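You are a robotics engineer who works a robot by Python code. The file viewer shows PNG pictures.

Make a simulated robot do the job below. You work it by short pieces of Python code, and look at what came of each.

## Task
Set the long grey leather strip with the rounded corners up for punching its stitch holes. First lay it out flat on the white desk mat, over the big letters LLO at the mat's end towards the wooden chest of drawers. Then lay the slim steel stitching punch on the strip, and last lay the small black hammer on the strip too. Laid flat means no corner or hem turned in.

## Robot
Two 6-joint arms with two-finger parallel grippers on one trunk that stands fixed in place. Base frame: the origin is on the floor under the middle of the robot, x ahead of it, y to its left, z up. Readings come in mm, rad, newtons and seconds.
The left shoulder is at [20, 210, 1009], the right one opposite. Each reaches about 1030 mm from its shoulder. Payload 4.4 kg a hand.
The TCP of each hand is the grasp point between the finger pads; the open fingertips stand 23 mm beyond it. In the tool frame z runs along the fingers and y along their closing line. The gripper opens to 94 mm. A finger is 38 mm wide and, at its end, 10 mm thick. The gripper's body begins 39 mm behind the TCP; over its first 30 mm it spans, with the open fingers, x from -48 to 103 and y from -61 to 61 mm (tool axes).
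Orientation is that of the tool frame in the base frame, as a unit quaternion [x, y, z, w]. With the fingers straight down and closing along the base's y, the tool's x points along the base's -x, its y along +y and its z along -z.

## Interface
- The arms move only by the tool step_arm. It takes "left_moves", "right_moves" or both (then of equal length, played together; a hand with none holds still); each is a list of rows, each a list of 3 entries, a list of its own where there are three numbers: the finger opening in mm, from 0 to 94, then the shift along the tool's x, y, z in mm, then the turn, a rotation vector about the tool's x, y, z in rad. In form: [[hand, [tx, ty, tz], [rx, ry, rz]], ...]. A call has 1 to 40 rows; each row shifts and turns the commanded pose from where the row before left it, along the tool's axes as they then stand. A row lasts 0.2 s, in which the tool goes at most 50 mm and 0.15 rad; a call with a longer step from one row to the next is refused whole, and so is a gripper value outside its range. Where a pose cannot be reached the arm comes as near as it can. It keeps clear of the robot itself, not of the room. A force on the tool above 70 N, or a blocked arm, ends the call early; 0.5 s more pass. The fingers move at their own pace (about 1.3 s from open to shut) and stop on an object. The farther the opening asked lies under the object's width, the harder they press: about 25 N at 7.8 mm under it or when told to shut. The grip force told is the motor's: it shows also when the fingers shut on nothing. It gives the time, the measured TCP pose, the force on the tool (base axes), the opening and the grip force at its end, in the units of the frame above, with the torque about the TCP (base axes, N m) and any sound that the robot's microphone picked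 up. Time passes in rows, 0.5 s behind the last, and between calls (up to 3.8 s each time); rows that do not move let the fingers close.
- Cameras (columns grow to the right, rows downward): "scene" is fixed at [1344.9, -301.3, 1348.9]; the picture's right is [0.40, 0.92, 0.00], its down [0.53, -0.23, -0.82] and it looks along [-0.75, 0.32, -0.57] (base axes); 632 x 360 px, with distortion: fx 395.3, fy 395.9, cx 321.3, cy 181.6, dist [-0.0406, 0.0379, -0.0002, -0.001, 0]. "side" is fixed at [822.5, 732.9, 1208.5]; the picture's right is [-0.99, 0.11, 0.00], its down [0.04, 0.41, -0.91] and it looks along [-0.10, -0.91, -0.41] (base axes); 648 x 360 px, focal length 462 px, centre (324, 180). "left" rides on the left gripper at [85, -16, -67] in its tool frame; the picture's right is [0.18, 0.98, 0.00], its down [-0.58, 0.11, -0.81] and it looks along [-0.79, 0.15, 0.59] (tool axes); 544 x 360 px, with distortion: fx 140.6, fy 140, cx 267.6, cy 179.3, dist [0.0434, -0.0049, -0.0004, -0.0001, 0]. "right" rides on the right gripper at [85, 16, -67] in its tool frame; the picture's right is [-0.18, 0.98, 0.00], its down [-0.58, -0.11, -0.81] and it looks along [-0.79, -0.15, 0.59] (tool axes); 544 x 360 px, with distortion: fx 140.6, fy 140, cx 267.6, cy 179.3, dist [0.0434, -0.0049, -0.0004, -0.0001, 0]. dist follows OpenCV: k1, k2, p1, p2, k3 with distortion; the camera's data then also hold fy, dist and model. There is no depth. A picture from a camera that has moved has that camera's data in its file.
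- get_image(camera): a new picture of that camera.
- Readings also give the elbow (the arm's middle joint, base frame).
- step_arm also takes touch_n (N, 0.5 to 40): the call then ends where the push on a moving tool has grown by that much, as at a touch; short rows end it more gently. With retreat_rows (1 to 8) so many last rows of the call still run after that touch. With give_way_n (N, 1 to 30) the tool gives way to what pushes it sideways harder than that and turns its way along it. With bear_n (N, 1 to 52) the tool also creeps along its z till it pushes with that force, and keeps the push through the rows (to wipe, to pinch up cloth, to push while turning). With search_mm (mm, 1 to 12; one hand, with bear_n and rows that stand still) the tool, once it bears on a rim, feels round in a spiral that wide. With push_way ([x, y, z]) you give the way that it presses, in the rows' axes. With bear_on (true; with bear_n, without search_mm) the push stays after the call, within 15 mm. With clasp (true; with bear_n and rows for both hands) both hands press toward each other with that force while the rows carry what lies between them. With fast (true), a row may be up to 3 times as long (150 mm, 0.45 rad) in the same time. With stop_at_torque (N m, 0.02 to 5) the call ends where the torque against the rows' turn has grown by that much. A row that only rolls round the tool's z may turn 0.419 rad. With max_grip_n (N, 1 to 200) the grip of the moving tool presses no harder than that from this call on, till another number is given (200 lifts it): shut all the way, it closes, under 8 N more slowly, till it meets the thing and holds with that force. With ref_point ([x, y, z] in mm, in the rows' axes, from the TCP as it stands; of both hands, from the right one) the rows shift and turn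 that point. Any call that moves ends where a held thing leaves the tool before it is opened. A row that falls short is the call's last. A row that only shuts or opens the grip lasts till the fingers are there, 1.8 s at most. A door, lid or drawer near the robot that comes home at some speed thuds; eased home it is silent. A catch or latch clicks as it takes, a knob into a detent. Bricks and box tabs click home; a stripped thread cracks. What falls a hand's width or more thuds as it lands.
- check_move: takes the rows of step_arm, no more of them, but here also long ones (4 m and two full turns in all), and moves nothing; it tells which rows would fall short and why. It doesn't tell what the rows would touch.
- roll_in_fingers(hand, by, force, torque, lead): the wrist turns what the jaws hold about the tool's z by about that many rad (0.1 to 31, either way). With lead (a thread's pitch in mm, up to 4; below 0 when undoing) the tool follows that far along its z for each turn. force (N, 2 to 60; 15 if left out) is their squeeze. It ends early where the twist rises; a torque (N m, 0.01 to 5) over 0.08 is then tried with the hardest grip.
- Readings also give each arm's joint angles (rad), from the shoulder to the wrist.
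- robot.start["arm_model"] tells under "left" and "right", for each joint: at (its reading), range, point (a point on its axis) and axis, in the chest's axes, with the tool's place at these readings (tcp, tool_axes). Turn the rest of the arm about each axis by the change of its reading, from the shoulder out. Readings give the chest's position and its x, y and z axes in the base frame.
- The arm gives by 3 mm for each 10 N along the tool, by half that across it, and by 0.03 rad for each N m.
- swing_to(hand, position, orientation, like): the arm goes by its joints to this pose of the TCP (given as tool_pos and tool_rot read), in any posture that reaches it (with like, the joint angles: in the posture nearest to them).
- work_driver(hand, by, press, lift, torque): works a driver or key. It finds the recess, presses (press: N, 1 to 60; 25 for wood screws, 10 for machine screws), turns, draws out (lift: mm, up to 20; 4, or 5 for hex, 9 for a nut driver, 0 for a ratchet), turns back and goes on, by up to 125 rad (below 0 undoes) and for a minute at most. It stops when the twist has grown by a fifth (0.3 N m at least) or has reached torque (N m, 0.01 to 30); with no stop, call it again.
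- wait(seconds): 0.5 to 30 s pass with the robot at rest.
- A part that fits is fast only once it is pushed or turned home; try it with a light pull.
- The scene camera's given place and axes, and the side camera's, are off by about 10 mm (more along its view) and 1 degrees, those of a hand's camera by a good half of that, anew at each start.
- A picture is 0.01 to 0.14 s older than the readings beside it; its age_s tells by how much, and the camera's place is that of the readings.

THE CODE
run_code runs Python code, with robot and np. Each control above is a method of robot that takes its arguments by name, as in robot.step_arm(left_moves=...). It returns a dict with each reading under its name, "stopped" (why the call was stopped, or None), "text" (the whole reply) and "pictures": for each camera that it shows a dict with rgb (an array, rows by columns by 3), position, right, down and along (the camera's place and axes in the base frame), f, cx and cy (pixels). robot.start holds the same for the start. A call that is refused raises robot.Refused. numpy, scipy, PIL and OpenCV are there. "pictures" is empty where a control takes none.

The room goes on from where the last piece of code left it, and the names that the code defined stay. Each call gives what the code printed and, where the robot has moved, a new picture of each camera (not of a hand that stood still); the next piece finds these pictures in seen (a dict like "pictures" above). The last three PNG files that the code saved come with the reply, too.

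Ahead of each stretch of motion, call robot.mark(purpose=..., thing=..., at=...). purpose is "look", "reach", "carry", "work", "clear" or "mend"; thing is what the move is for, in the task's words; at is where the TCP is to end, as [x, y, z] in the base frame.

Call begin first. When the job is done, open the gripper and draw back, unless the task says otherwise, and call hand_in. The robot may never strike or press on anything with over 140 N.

Request:
begin()

```text
The code runs in /workdir/runs/start0.
clock: 0.0
left_tool_pos: [584.6, 258.3, 1079.0]
left_tool_rot: [0.0, 1.0, -0.001, 0.0]
left_ft_force: [0.1, 1.0, 1.1]
left_ft_torque: [-0.03, 0.02, 0.01]
left_width: 94.1
left_gripper_force: 0.0
left_joint angles: [-0.187, 0.408, 0.0, 1.794, -0.4, 1.044, 0.407]
left_elbow: [235.3, 312.8, 1410.1]
right_tool_pos: [663.3, -272.9, 1011.5]
right_tool_rot: [0.0, 1.0, 0.0, 0.0]
right_ft_force: [0.2, -0.4, -0.5]
right_ft_torque: [-0.01, 0.03, 0.03]
right_width: 93.9
right_gripper_force: 0.1
right_joint angles: [-0.103, 0.614, 0.0, 1.604, -0.417, 1.002, 0.344]
right_elbow: [322.8, -304.4, 1356.2]
chest position: [0.5, -0.4, 1008.2]
chest axes: [[1.0, 0.0, 0.0], [0.0, 1.0, 0.0], [0.0, 0.0, 1.0]]
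at 0 s; pictures: scene, right, left, side
```

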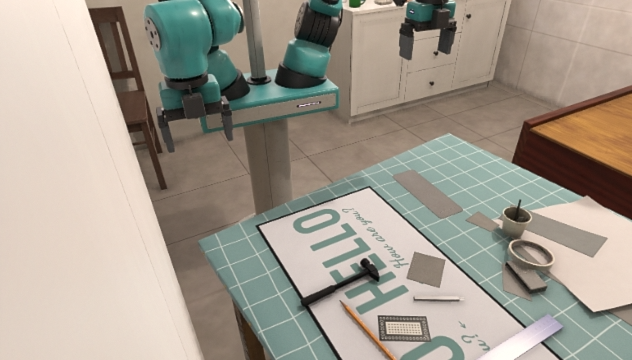

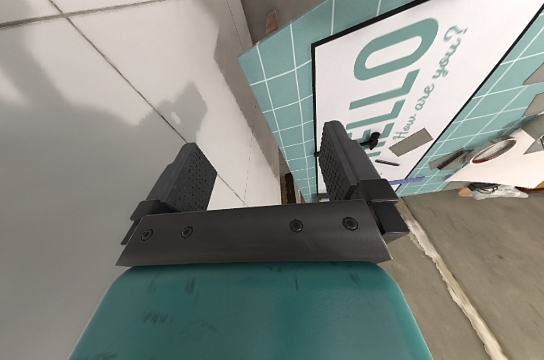

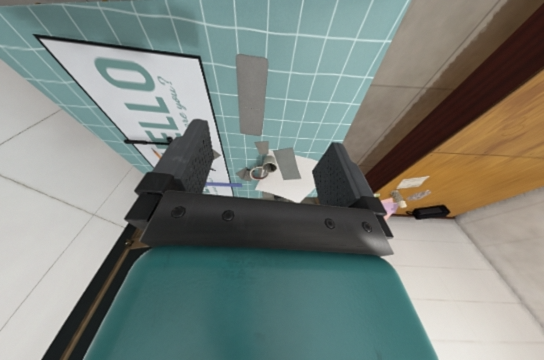

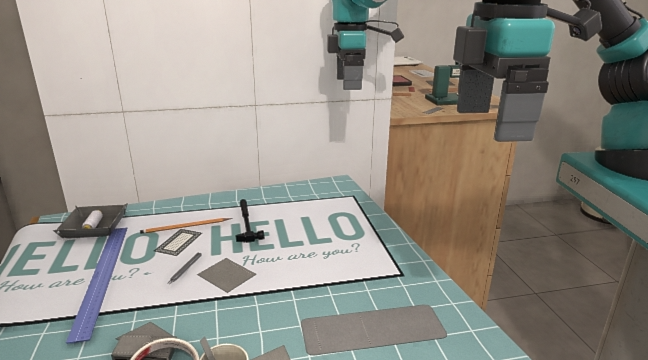

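```python
from PIL import Image
import cv2
S=robot.start
print(S.keys())
P=S['pictures']
for k,p in P.items():
    print(k,{a:b for a,b in p.items() if a!='rgb'},p['rgb'].shape)
def up(p,name,box=None,s=3):
    im=Image.fromarray(np.asarray(p['rgb'] if isinstance(p,dict) else p).astype(np.uint8))
    if box: im=im.crop(box)
    im=im.resize((int(im.width*s),int(im.height*s)),Image.BICUBIC); im.save(name)
up(P['scene'],'a.png',s=2.5);up(P['side'],'b.png',s=2.5);up(P['left'],'c.png',s=2.5)
print(S['arm_model'])
```

```text
dict_keys(['stopped', 'text', 'clock', 'left_tool_pos', 'left_tool_rot', 'left_ft_force', 'left_ft_torque', 'left_width', 'left_gripper_force', 'left_joint angles', 'left_elbow', 'right_tool_pos', 'right_tool_rot', 'right_ft_force', 'right_ft_torque', 'right_width', 'right_gripper_force', 'right_joint angles', 'right_elbow', 'chest position', 'chest axes', 'pictures', 'arm_model'])
scene {'position': array([1344.9, -301.3, 1348.9]), 'right': array([0.3951, 0.9186, 0.    ]), 'down': array([ 0.5282, -0.2272, -0.8182]), 'along': array([-0.7516,  0.3232, -0.575 ]), 'f': 395.3, 'cx': 321.3, 'cy': 181.6, 'fy': 395.9, 'dist': array([-0.0406,  0.0379, -0.0002, -0.001 ,  0.    ]), 'model': 'radial', 'age_s': 0.083} (360, 632, 3)
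right {'position': array([ 577.9, -257.4, 1078.7]), 'right': array([ 1.836e-01,  9.830e-01, -8.000e-04]), 'down': array([ 0.5812, -0.1078,  0.8067]), 'along': array([ 0.7928, -0.1486, -0.5911]), 'f': 140.6, 'cx': 267.6, 'cy': 179.3, 'fy': 140.0, 'dist': array([ 0.0434, -0.0049, -0.0004, -0.0001,  0.    ]), 'model': 'radial', 'age_s': 0.044} (360, 544, 3)
left {'position': array([ 500.2,  241.5, 1146.4]), 'right': array([-0.1836,  0.983 , -0.001 ]), 'down': array([0.5812, 0.1095, 0.8065]), 'along': array([ 0.7928,  0.1475, -0.5913]), 'f': 140.6, 'cx': 267.6, 'cy': 179.3, 'fy': 140.0, 'dist': array([ 0.0434, -0.0049, -0.0004, -0.0001,  0.    ]), 'model': 'radial', 'age_s': 0.054} (360, 544, 3)
side {'position': array([ 822.5,  732.9, 1208.5]), 'right': array([-0.994 ,  0.1098,  0.    ]), 'down': array([ 0.0448,  0.4052, -0.9131]), 'along': array([-0.1002, -0.9076, -0.4077]), 'f': 462.0, 'cx': 324.0, 'cy': 180.0, 'age_s': 0.072} (360, 648, 3)
{'left': {'at': [-0.18623, 0.40806, 0.0, 1.7935, -0.39898, 1.04371, 0.40649], 'range': [[-2.25147, 2.25147], [-1.46608, 2.05949], [0.0, 0.0], [0.03491, 2.56563], [-2.86234, 2.86234], [-2.00713, 2.00713], [-3.00197, 3.00197]], 'point': [[20.0, 148.4, -167.7], [20.0, 209.6, 0.0], [74.7, 244.1, 124.5], [239.4, 312.4, 402.1], [357.2, 278.9, 375.1], [585.0, 257.5, 248.4], [585.0, 257.4, 178.4]], 'axis': [[0.0, 0.3429, 0.9394], [0.1852, 0.9231, -0.337], [0.0, 0.0, 0.0], [0.1852, 0.9231, -0.337], [-0.7936, 0.3427, 0.5028], [0.3958, 0.9183, -0.0012], [0.0002, 0.0013, 1.0]], 'slides': [False, False, False, False, False, False, False], 'tcp': [585.0, 257.2, 71.4], 'tool_axes': [[-1.0, 0.0005, 0.0002], [0.0005, 1.0, -0.0013], [-0.0002, -0.0013, -1.0]]}, 'right': {'at': [-0.10315, 0.61505, 0.0, 1.60431, -0.41696, 1.00095, 0.34418], 'range': [[-2.25147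, 2.25147], [-1.46608, 2.05949], [0.0, 0.0], [0.03491, 2.56563], [-2.86234, 2.86234], [-2.00713, 2.00713], [-3.00197, 3.00197]], 'point': [[20.0, -148.4, -167.7], [20.0, -209.6, 0.0], [100.5, -241.1, 110.5], [321.7, -303.1, 347.2], [440.3, -278.3, 314.9], [663.8, -273.2, 179.0], [663.8, -273.2, 109.0]], 'axis': [[0.0, 0.3429, -0.9394], [-0.1029, 0.9344, 0.3411], [0.0, 0.0, 0.0], [-0.1029, 0.9344, 0.3411], [0.7927, 0.2842, -0.5393], [-0.3375, 0.9413, 0.0], [0.0002, 0.0001, -1.0]], 'slides': [False, False, False, False, False, False, False], 'tcp': [663.8, -273.2, 2.0], 'tool_axes': [[-1.0, 0.0, -0.0002], [0.0, 1.0, 0.0001], [0.0002, 0.0001, -1.0]]}}
at 0 s; pictures: a.png, b.png, c.png
```

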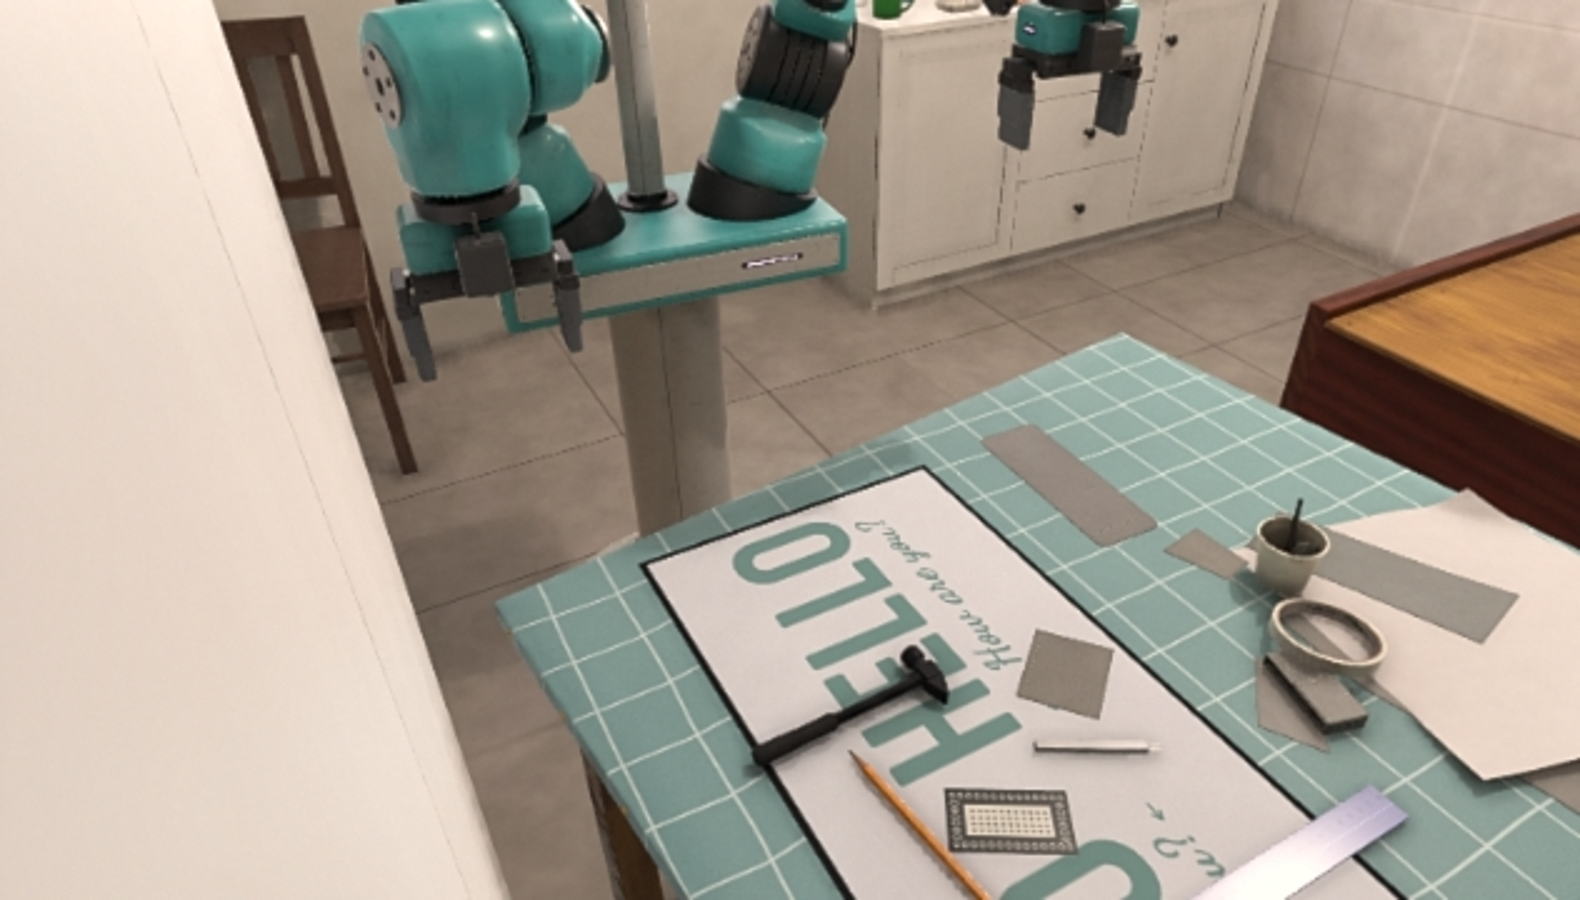

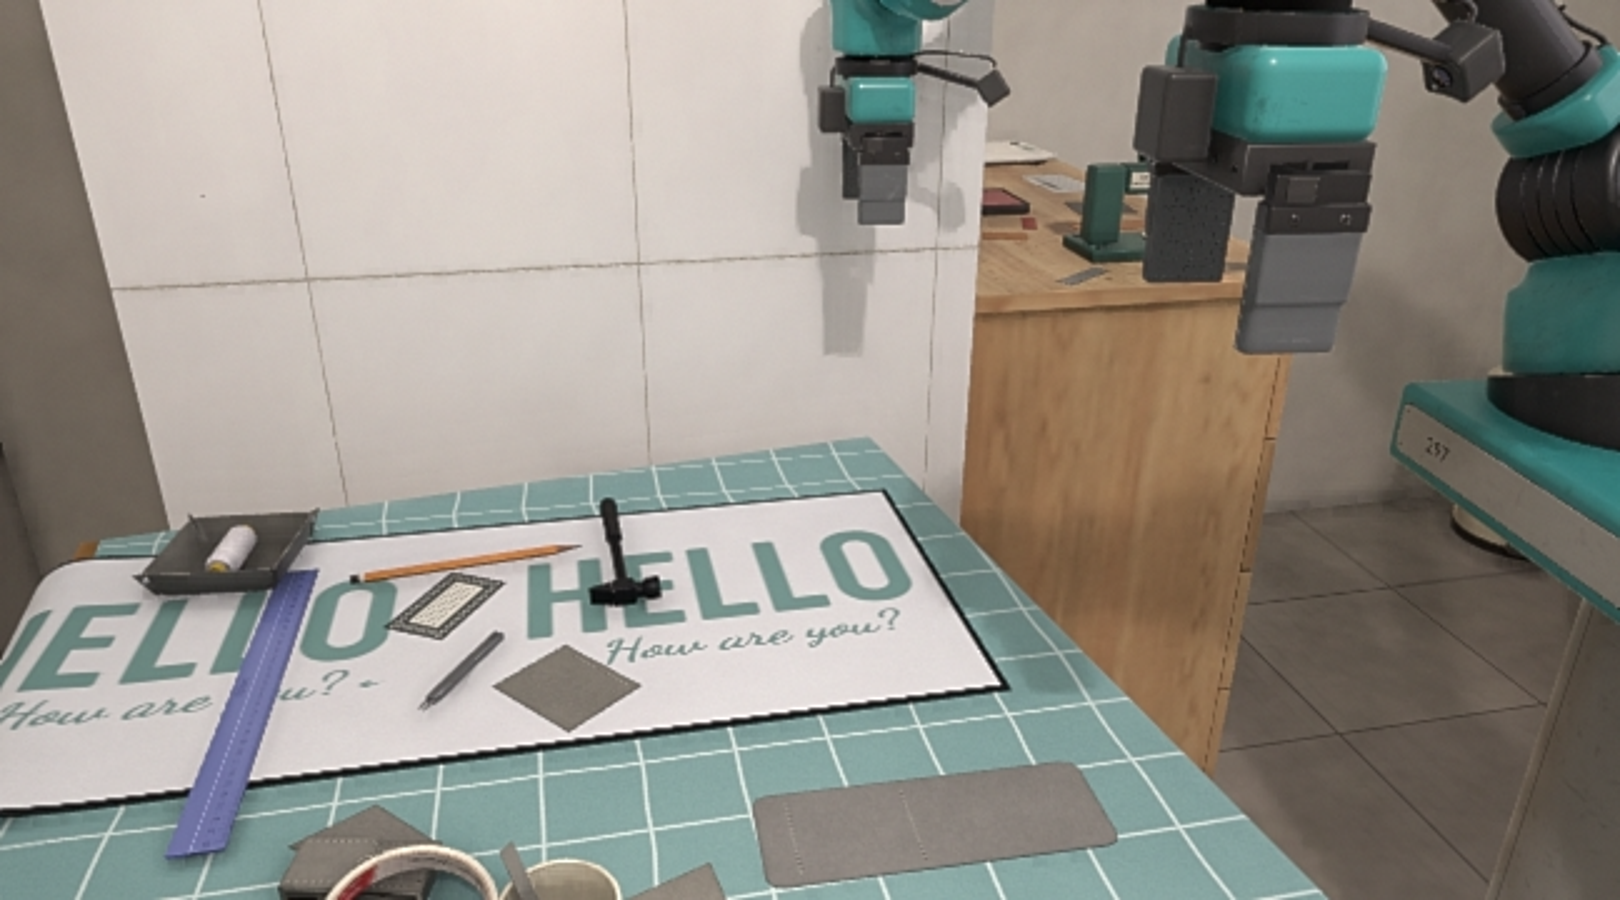

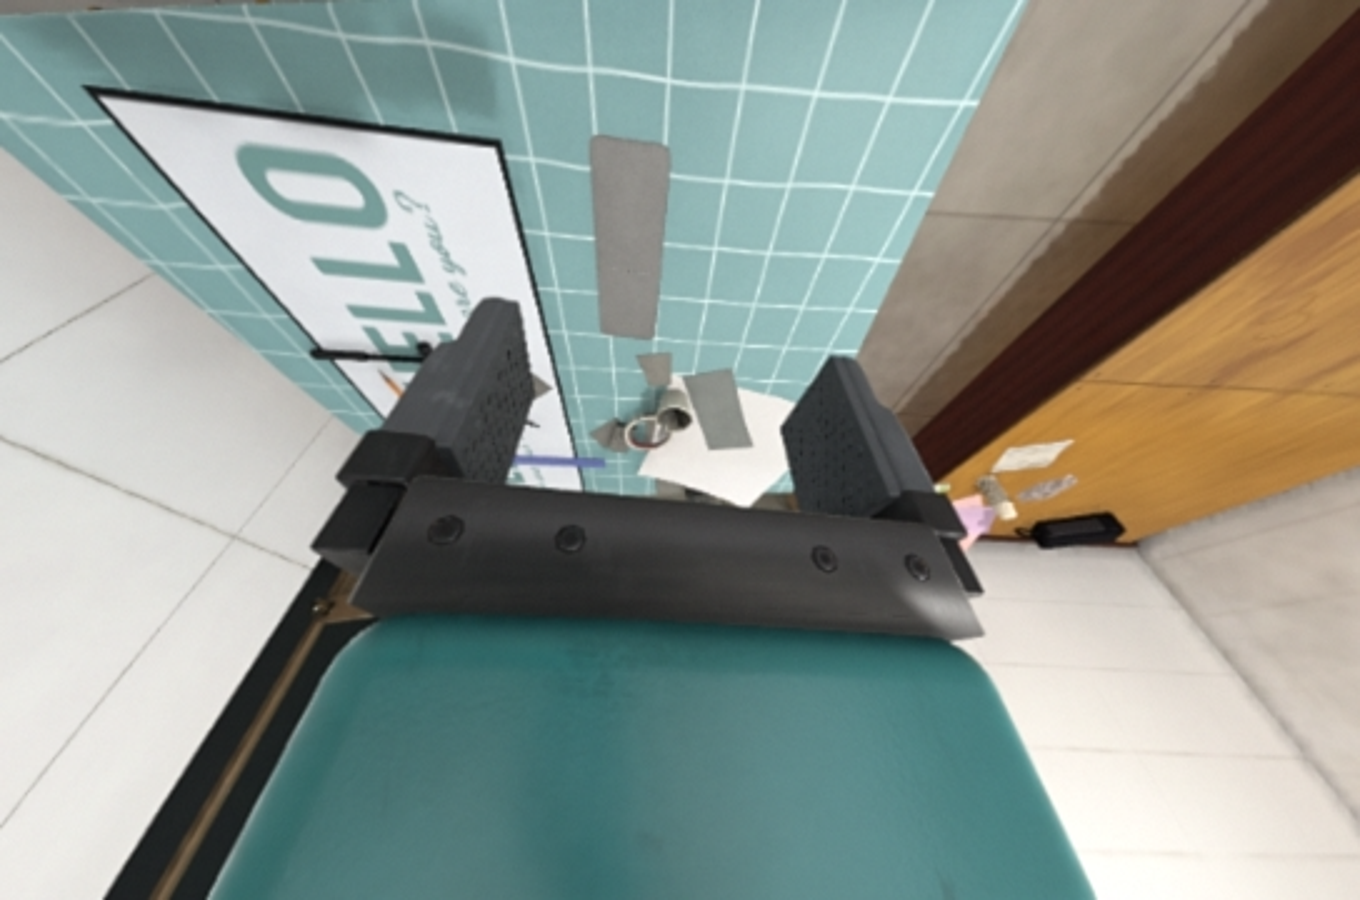

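```python
up(P['scene'],'a.png',box=(240,150,500,360),s=6);up(P['side'],'b.png',box=(150,180,470,360),s=5);up(P['right'],'c.png',box=(230,0,544,220),s=5)
```

```text
at 0 s; pictures: a.png, b.png, c.png
```

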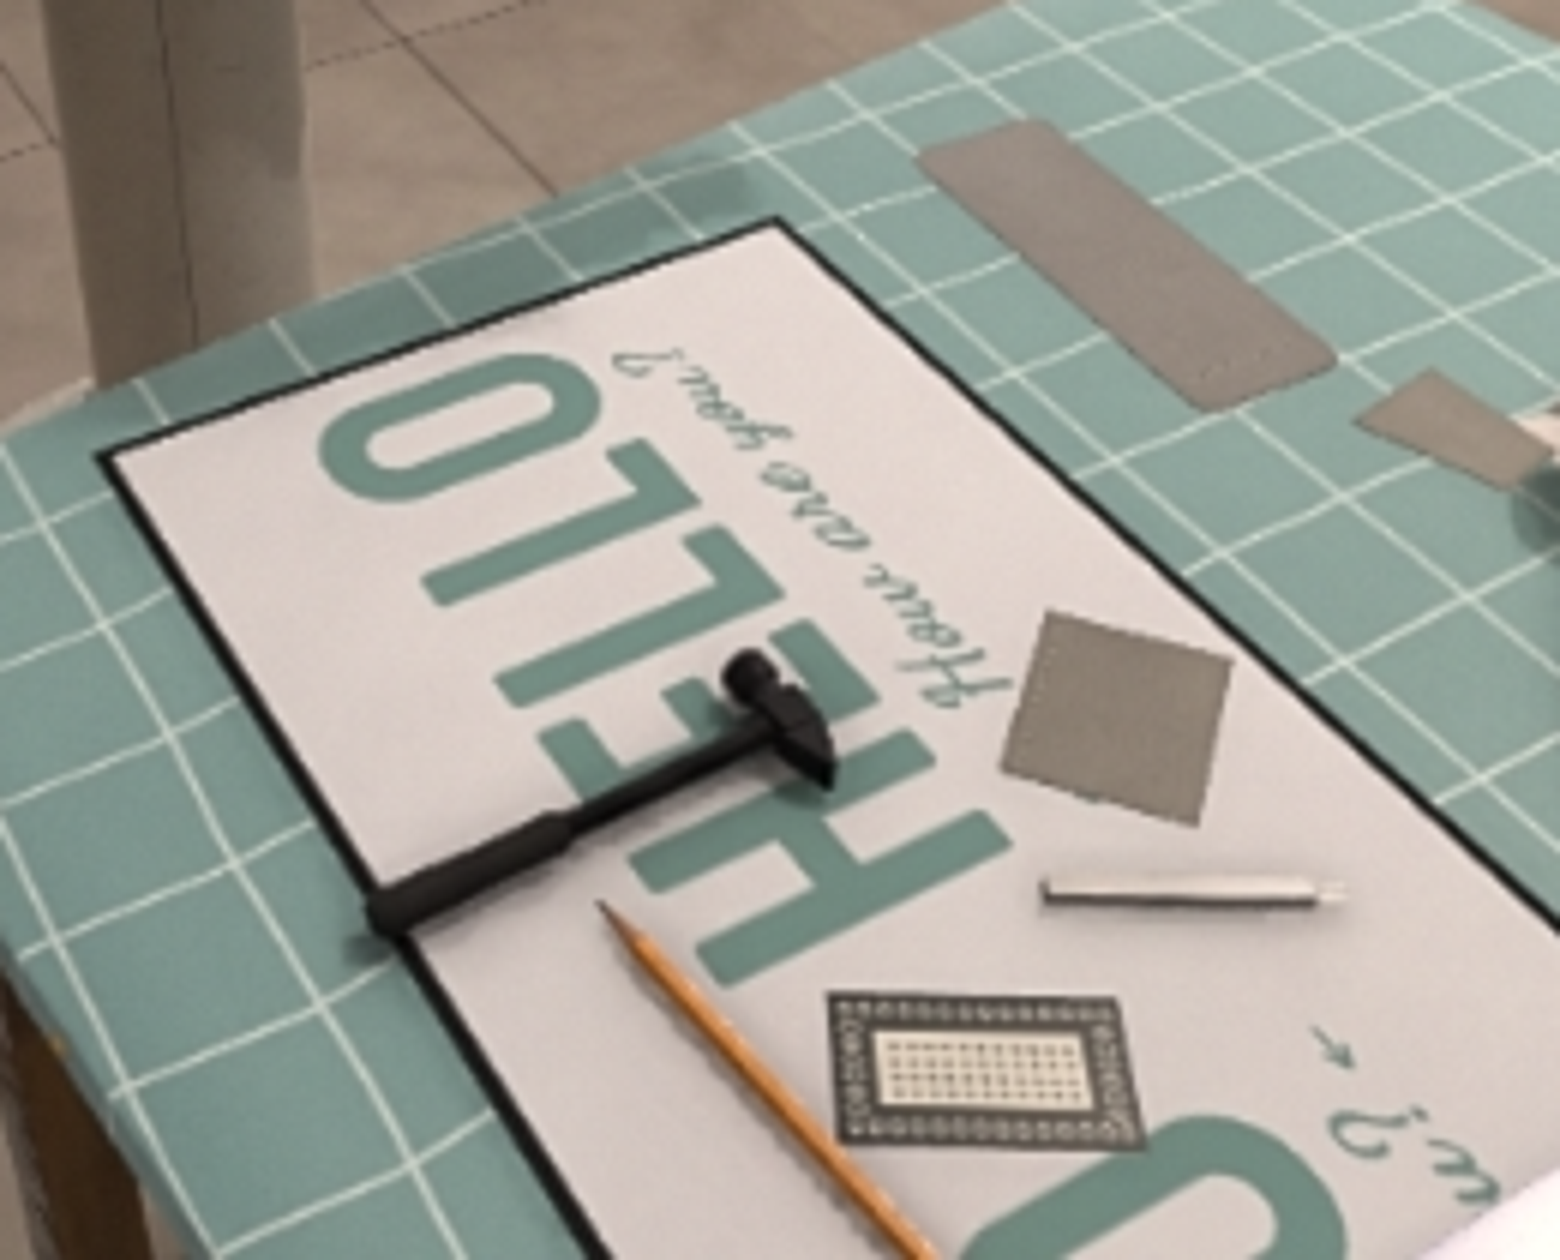

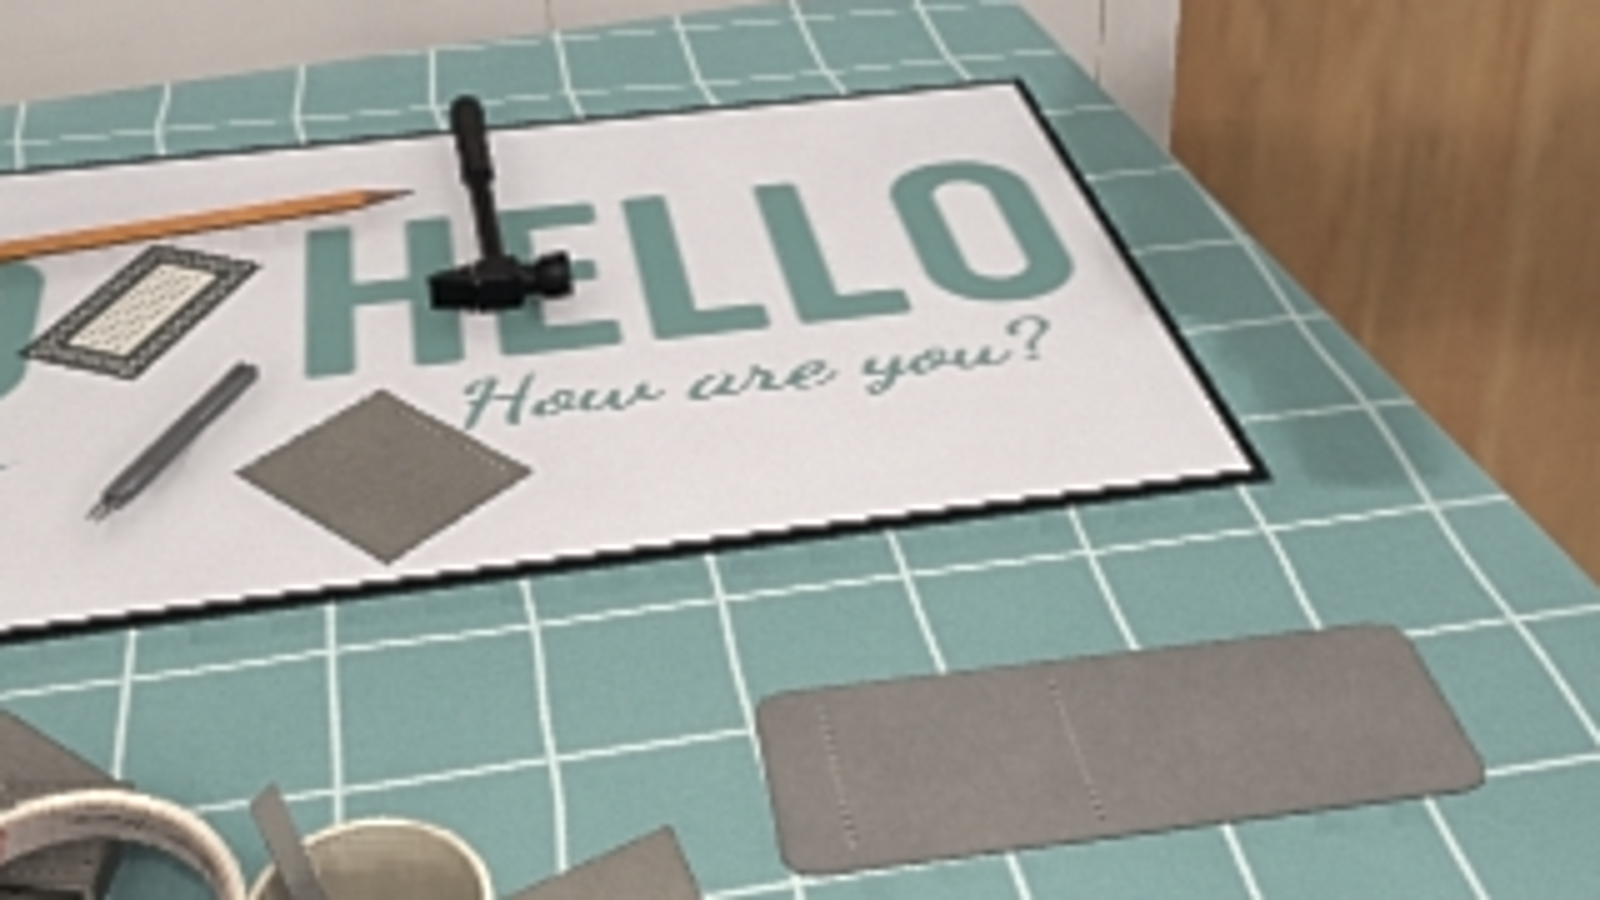

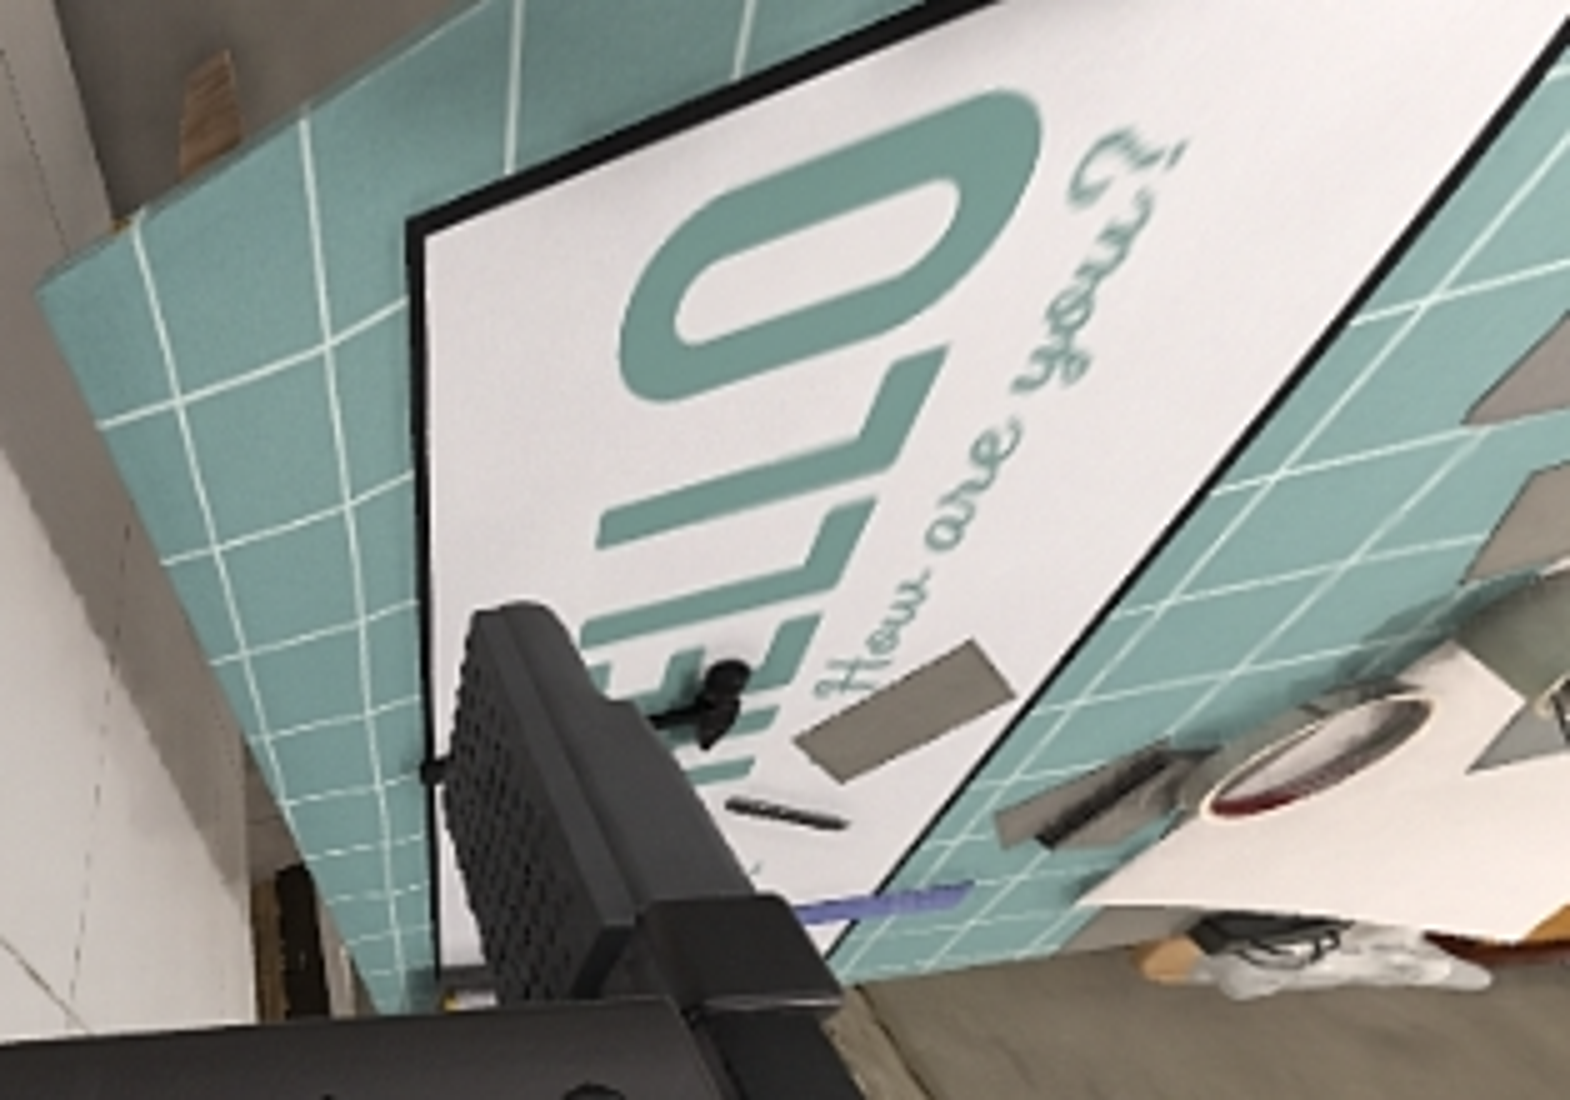

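```python
up(P['left'],'a.png',box=(20,20,320,210),s=5);up(P['scene'],'b.png',box=(140,0,480,180),s=4.5);up(P['side'],'c.png',box=(310,0,610,160),s=5)
```

```text
at 0 s; pictures: a.png, b.png, c.png
```

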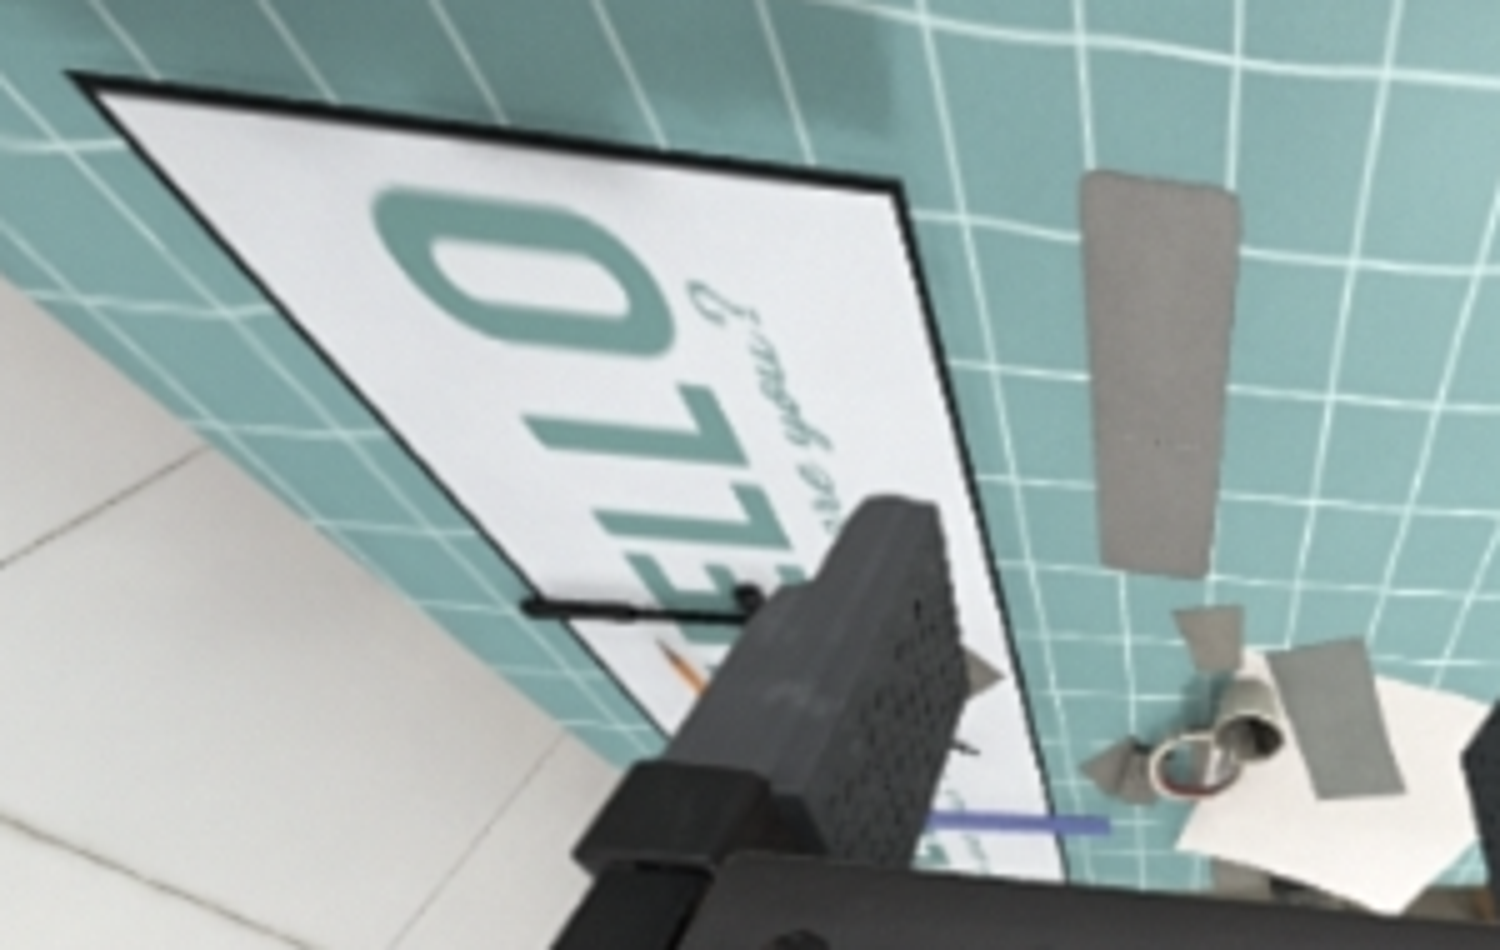

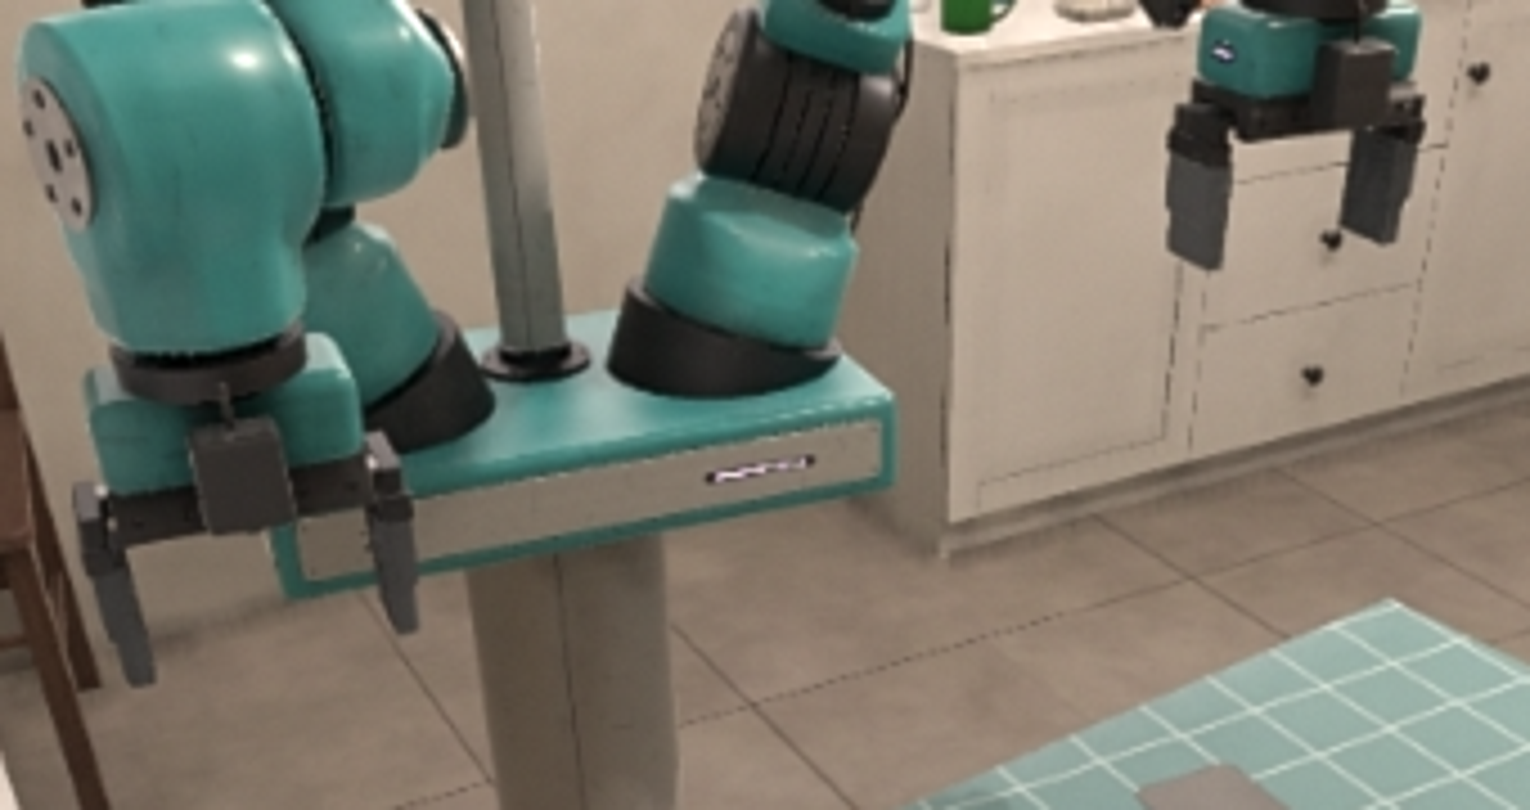

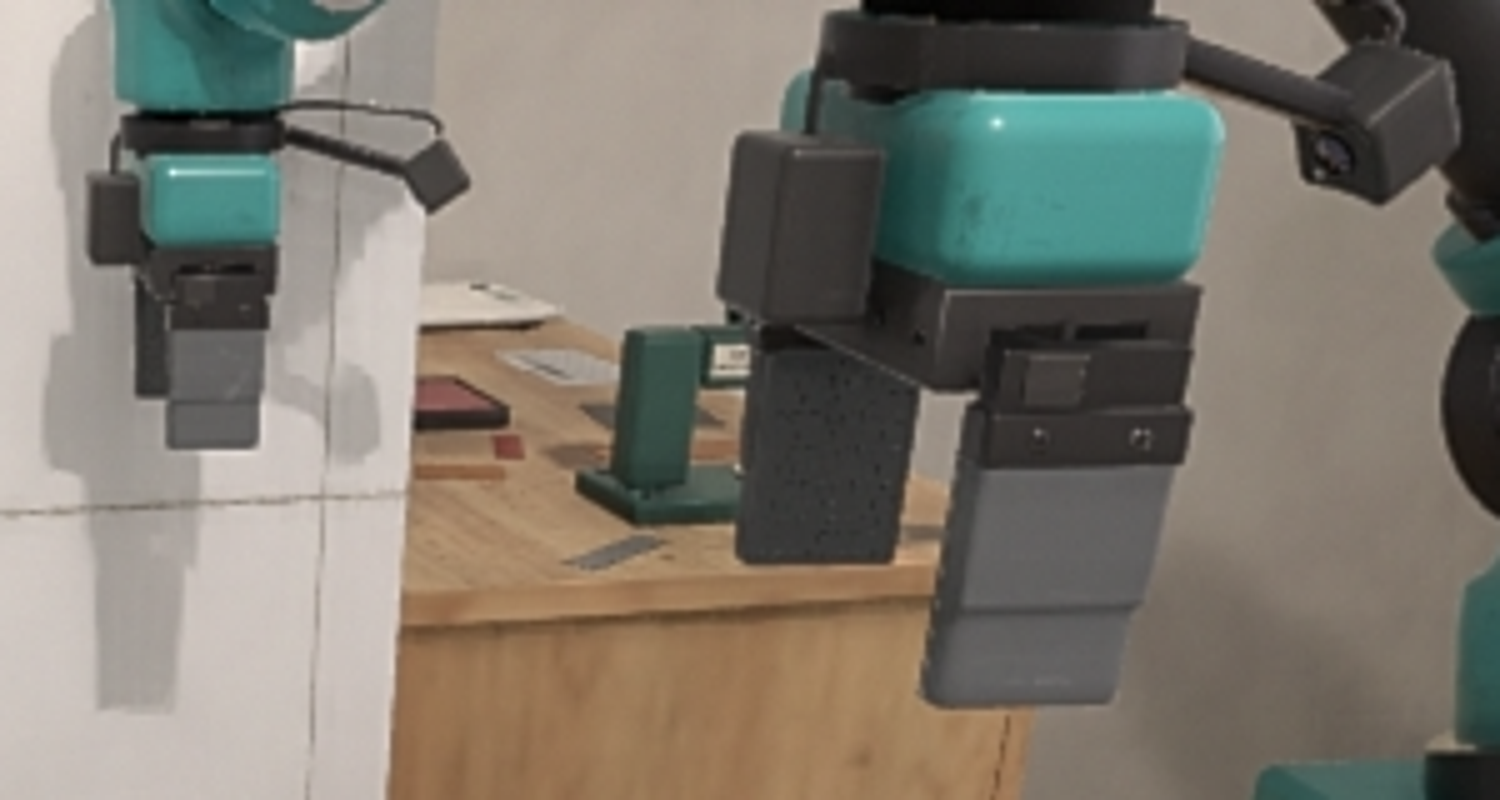

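```python
from scipy.spatial.transform import Rotation as R
from scipy.optimize import least_squares
def cam(p):
    M=np.array([p['right'],p['down'],p['along']],float)
    U,_,Vt=np.linalg.svd(M); M=U@Vt
    return dict(M=M,c=np.array(p['position'],float),K=np.array([[p['f'],0,p['cx']],[0,p.get('fy',p['f']),p['cy']],[0,0,1.]]),d=np.array(p.get('dist',np.zeros(5)),float),rgb=np.asarray(p['rgb']).astype(np.uint8))
def proj(C,X):
    X=np.atleast_2d(np.asarray(X,float)); Y=(X-C['c'])@C['M'].T
    x=Y[:,0]/Y[:,2];y=Y[:,1]/Y[:,2];r2=x*x+y*y;k1,k2,p1,p2,k3=C['d']
    f=1+k1*r2+k2*r2**2+k3*r2**3
    xd=x*f+2*p1*x*y+p2*(r2+2*x*x); yd=y*f+p1*(r2+2*y*y)+2*p2*x*y
    return np.stack([C['K'][0,0]*xd+C['K'][0,2],C['K'][1,1]*yd+C['K'][1,2]],1)
def ray(C,uv):
    n=cv2.undistortPointsIter(np.array([[uv]],float),C['K'],C['d'],None,None,(3,100,1e-9))[0,0]
    v=C['M'].T@np.array([n[0],n[1],1.]); return v/np.linalg.norm(v)
def onz(C,uv,z):
    v=ray(C,uv); return C['c']+v*(z-C['c'][2])/v[2]
def adj(C,q):
    D=dict(C); D['c']=C['c']+C['M'].T@q[:3]; D['M']=R.from_rotvec(q[3:6]).as_matrix()@C['M']; return D
C0={k:cam(p) for k,p in P.items()}
def cr(o,s): return lambda u,v:(o[0]+u/s,o[1]+v/s)
sc=cr((240,150),6); sd=cr((150,180),5); rt=cr((230,0),5); lf=cr((20,20),5)
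F={
'Ai':dict(scene=sc(112,460),side=sd(1014,85),right=rt(426,238),left=lf(96,93)),
'Bi':dict(scene=sc(772,225),side=sd(1252,470),left=lf(890,196)),
'L2a':dict(scene=sc(418,580),side=sd(793,183),right=rt(601,513),left=lf(521,414)),
'L2b':dict(scene=sc(440,608),side=sd(752,187),right=rt(595,550),left=lf(544,447)),
'L2c':dict(scene=sc(702,500),side=sd(803,323),right=rt(886,467),left=lf(750,467)),
'L2d':dict(scene=sc(641,436),side=sd(912,309),right=rt(949,345),left=lf(714,386)),
'L1a':dict(scene=sc(492,680),side=sd(663,196),right=rt(581,618),left=lf(593,511)),
'L1b':dict(scene=sc(515,710),side=sd(622,200),left=lf(610,534)),
'L1c':dict(scene=sc(785,594),side=sd(657,340),right=rt(838,586),left=lf(791,549)),
'L1d':dict(scene=sc(716,523),side=sd(771,326),right=rt(878,496),left=lf(760,486)),
'Q1':dict(scene=sc(1047,608),side=sd(533,470),right=rt(975,638)),
'Q2':dict(scene=sc(1235,658),side=sd(388,566),right=rt(1016,696),left=lf(1005,677)),
'Q3':dict(scene=sc(1198,828),side=sd(234,472),right=rt(842,784)),
'Q4':dict(scene=sc(1000,768),side=sd(382,388),right=rt(793,741)),
'H1':dict(scene=sc(1015,845),side=sd(304,380)),
'H2':dict(scene=sc(724,990),side=sd(307,230)),
'S1':dict(scene=sc(910,157),side=sd(1403,620),left=lf(1078,166)),
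'S2':dict(scene=sc(1040,113),side=sd(1492,787),left=lf(1243,189)),
'S3':dict(scene=sc(1343,361),side=sd(787,880),left=lf(1210,581)),
'S4':dict(scene=sc(1205,416),side=sd(752,697),left=lf(1102,568),right=rt(1458,425)),
'pen':dict(scene=sc(600,903),side=sd(414,192),left=lf(658,640)),
}
s2=cr((310,0),5); c2=cr((140,0),4.5)
KN=[('side',s2(928,708),(603.6,315.3,1056)),('side',s2(1117,703),(565.6,315.3,1056)),('side',s2(737,563),(603.6,211.3,1056)),('side',s2(893,563),(565.6,211.3,1056)),
('side',s2(168,450),(682.3,-215.9,988.5)),('side',s2(259,449),(644.3,-215.9,988.5)),
('scene',c2(143,686),(682.3,-324.9,988.5)),('scene',c2(406,633),(682.3,-220.9,988.5)),('scene',c2(1213,268),(603.6,206.3,1056)),('scene',c2(1388,243),(603.6,310.3,1056))]
for k,uv,X in KN: print(k,np.round(uv,1),proj(C0[k],X).round(1))
def tri(obs):
    A=np.zeros((3,3));b=np.zeros(3)
    for C,uv in obs:
        v=ray(C,uv);Q=np.eye(3)-np.outer(v,v);A+=Q;b+=Q@C['c']
    return np.linalg.solve(A,b)
names=list(F); cams=['scene','side','left','right']
X0=np.array([tri([(C0[k],uv) for k,uv in F[n].items()]) for n in names])
def res(x):
    q=x[:24].reshape(4,6);X=x[25:].reshape(-1,3);zm=x[24]
    Cs={k:adj(C0[k],q[i]) for i,k in enumerate(cams)}
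    r=[]
    for j,n in enumerate(names):
        for k,uv in F[n].items(): r+=list((proj(Cs[k],X[j])[0]-uv)/0.5)
        if n[0] in 'ABLH': r.append((X[j,2]-zm)/0.5)
    for k,uv,Y in KN: r+=list((proj(Cs[k],Y)[0]-uv)/1.0)
    for i,k in enumerate(cams):
        s=1 if i<2 else .55
        r+=list(q[i,:3]/(np.array([7,7,12])*s))+list(q[i,3:]/(0.012*s))
    return np.array(r)
o=least_squares(res,np.r_[np.zeros(24),X0[:,2].mean(),X0.ravel()],x_scale='jac')
q=o.x[:24].reshape(4,6);X=o.x[25:].reshape(-1,3)
print(o.cost,o.x[24]);print(q.round(4))
for n,a,b in zip(names,X0,X):print(n,a.round(1),b.round(1))
CQ={k:q[i] for i,k in enumerate(cams)}
C1={k:adj(C0[k],CQ[k]) for k in cams}
print(np.sqrt(np.diag(np.linalg.inv(o.jac.T@o.jac)))[24:31])
```

```text
side [495.6 141.6] [[495.3 140.3]]
side [533.4 140.6] [[531.3 139. ]]
side [457.4 112.6] [[456.9 112.1]]
side [488.6 112.6] [[487.  111.2]]
side [343.6  90. ] [[340.9  89.1]]
side [361.8  89.8] [[358.8  88.6]]
scene [171.8 152.4] [[161.4 153.5]]
scene [230.2 140.7] [[219.9 142. ]]
scene [409.6  59.6] [[397.9  63.2]]
scene [448.4  54. ] [[435.6  57.7]]
27.031941376503777 750.7441072660871
[[-1.3538e+00  4.2316e+00  9.5914e+00 -2.2000e-03  2.7100e-02 -3.8000e-03]
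 [ 1.3422e+00 -7.9700e-02 -2.9207e+00 -2.0000e-04  6.0000e-03  5.7000e-03]
 [-3.8000e-02  1.9717e+00  2.1480e-01 -2.6000e-03  5.9000e-03  5.2000e-03]
 [ 5.4189e+00 -1.8018e+00  5.0227e+00 -3.2000e-03  5.0000e-03  3.4000e-03]]
Ai [ 659.9 -178.7  749.4] [ 660.1 -188.6  750.6]
Bi [630.9 123.6 757.4] [627.  108.  750.6]
L2a [766.5 -95.9 750.3] [ 765.8 -105.7  750.6]
L2b [783.5 -94.2 750.9] [ 782.6 -103.8  750.8]
L2c [771.9  13.6 752. ] [770.5   2.4 750.8]
L2d [729.8  10.3 751.6] [728.7  -1.3 750.8]
L1a [820.8 -90.6 750.2] [819.8 -99.6 750.5]
L1b [835.2 -83.2 753.7] [836.2 -97.8 750.8]
L1c [825.6  19.4 752.5] [823.6   9.4 750.9]
L1d [783.7  14.7 752. ] [781.9   4.  750.8]
Q1 [871.8 101.4 755.3] [866.8  87.8 752.3]
Q2 [914.9 142.4 754.3] [911.2 132.7 751.4]
Q3 [971.3  90.3 755.9] [966.   79.  752.1]
Q4 [926.4  45.9 755.9] [921.5  34.4 752.9]
H1 [952.4  40.4 757.3] [949.2  23.3 750.8]
H2 [962.9 -67.9 756. ] [961.  -83.9 750.9]
S1 [607.2 203.1 756.7] [601.2 188.2 749.4]
S2 [603.5 272.8 756.7] [596.7 258.3 748.3]
S3 [800.3 285.3 754.6] [794.9 272.7 748.2]
S4 [803.6 213.9 751.8] [799.7 202.7 749.2]
pen [919.6 -92.6 756.8] [ 920.7 -105.5  754.7]
[1.33810671 1.37866803 1.36299094 1.38164701 1.25733934 1.36876163
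 1.36469114]
at 0 s; pictures: none, as the robot has not moved
```

```python
def ortho(C,x0,x1,y0,y1,z,s=3,name=None,grid=50):
    # picture: up = +x, left = +y
    xs=x1-(np.arange(int((x1-x0)*s))+.5)/s; ys=y1-(np.arange(int((y1-y0)*s))+.5)/s
    XX,YY=np.meshgrid(xs,ys,indexing='ij')
    uv=proj(C,np.stack([XX.ravel(),YY.ravel(),np.full(XX.size,z)],1))-.5
    im=cv2.remap(C['rgb'],uv[:,0].reshape(XX.shape).astype(np.float32),uv[:,1].reshape(XX.shape).astype(np.float32),cv2.INTER_CUBIC)
    if grid:
        ov=im.copy()
        for x in range(int(np.ceil(x0/grid)*grid),int(x1),grid):
            r=int((x1-x)*s);cv2.line(ov,(0,r),(im.shape[1],r),(255,0,0),1);cv2.putText(im,str(x),(2,r-2),0,.5,(255,0,0),1);cv2.putText(ov,str(x),(2,r-2),0,.5,(255,0,0),1)
        for y in range(int(np.ceil(y0/grid)*grid),int(y1),grid):
            c=int((y1-y)*s);cv2.line(ov,(c,0),(c,im.shape[0]),(255,0,0),1);cv2.putText(im,str(y),(c+2,14),0,.5,(255,0,0),1);cv2.putText(ov,str(y),(c+2,14),0,.5,(255,0,0),1)
        im=cv2.addWeighted(im,.6,ov,.4,0)
    if name: Image.fromarray(im).save(name)
    return im
ortho(C1['scene'],500,1100,-300,350,750,2,'a.png');ortho(C1['side'],500,1100,-300,350,750,2,'b.png');ortho(C1['left'],500,1100,-300,350,749,2,'c.png');
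```

```text
at 0 s; pictures: a.png, b.png, c.png
```

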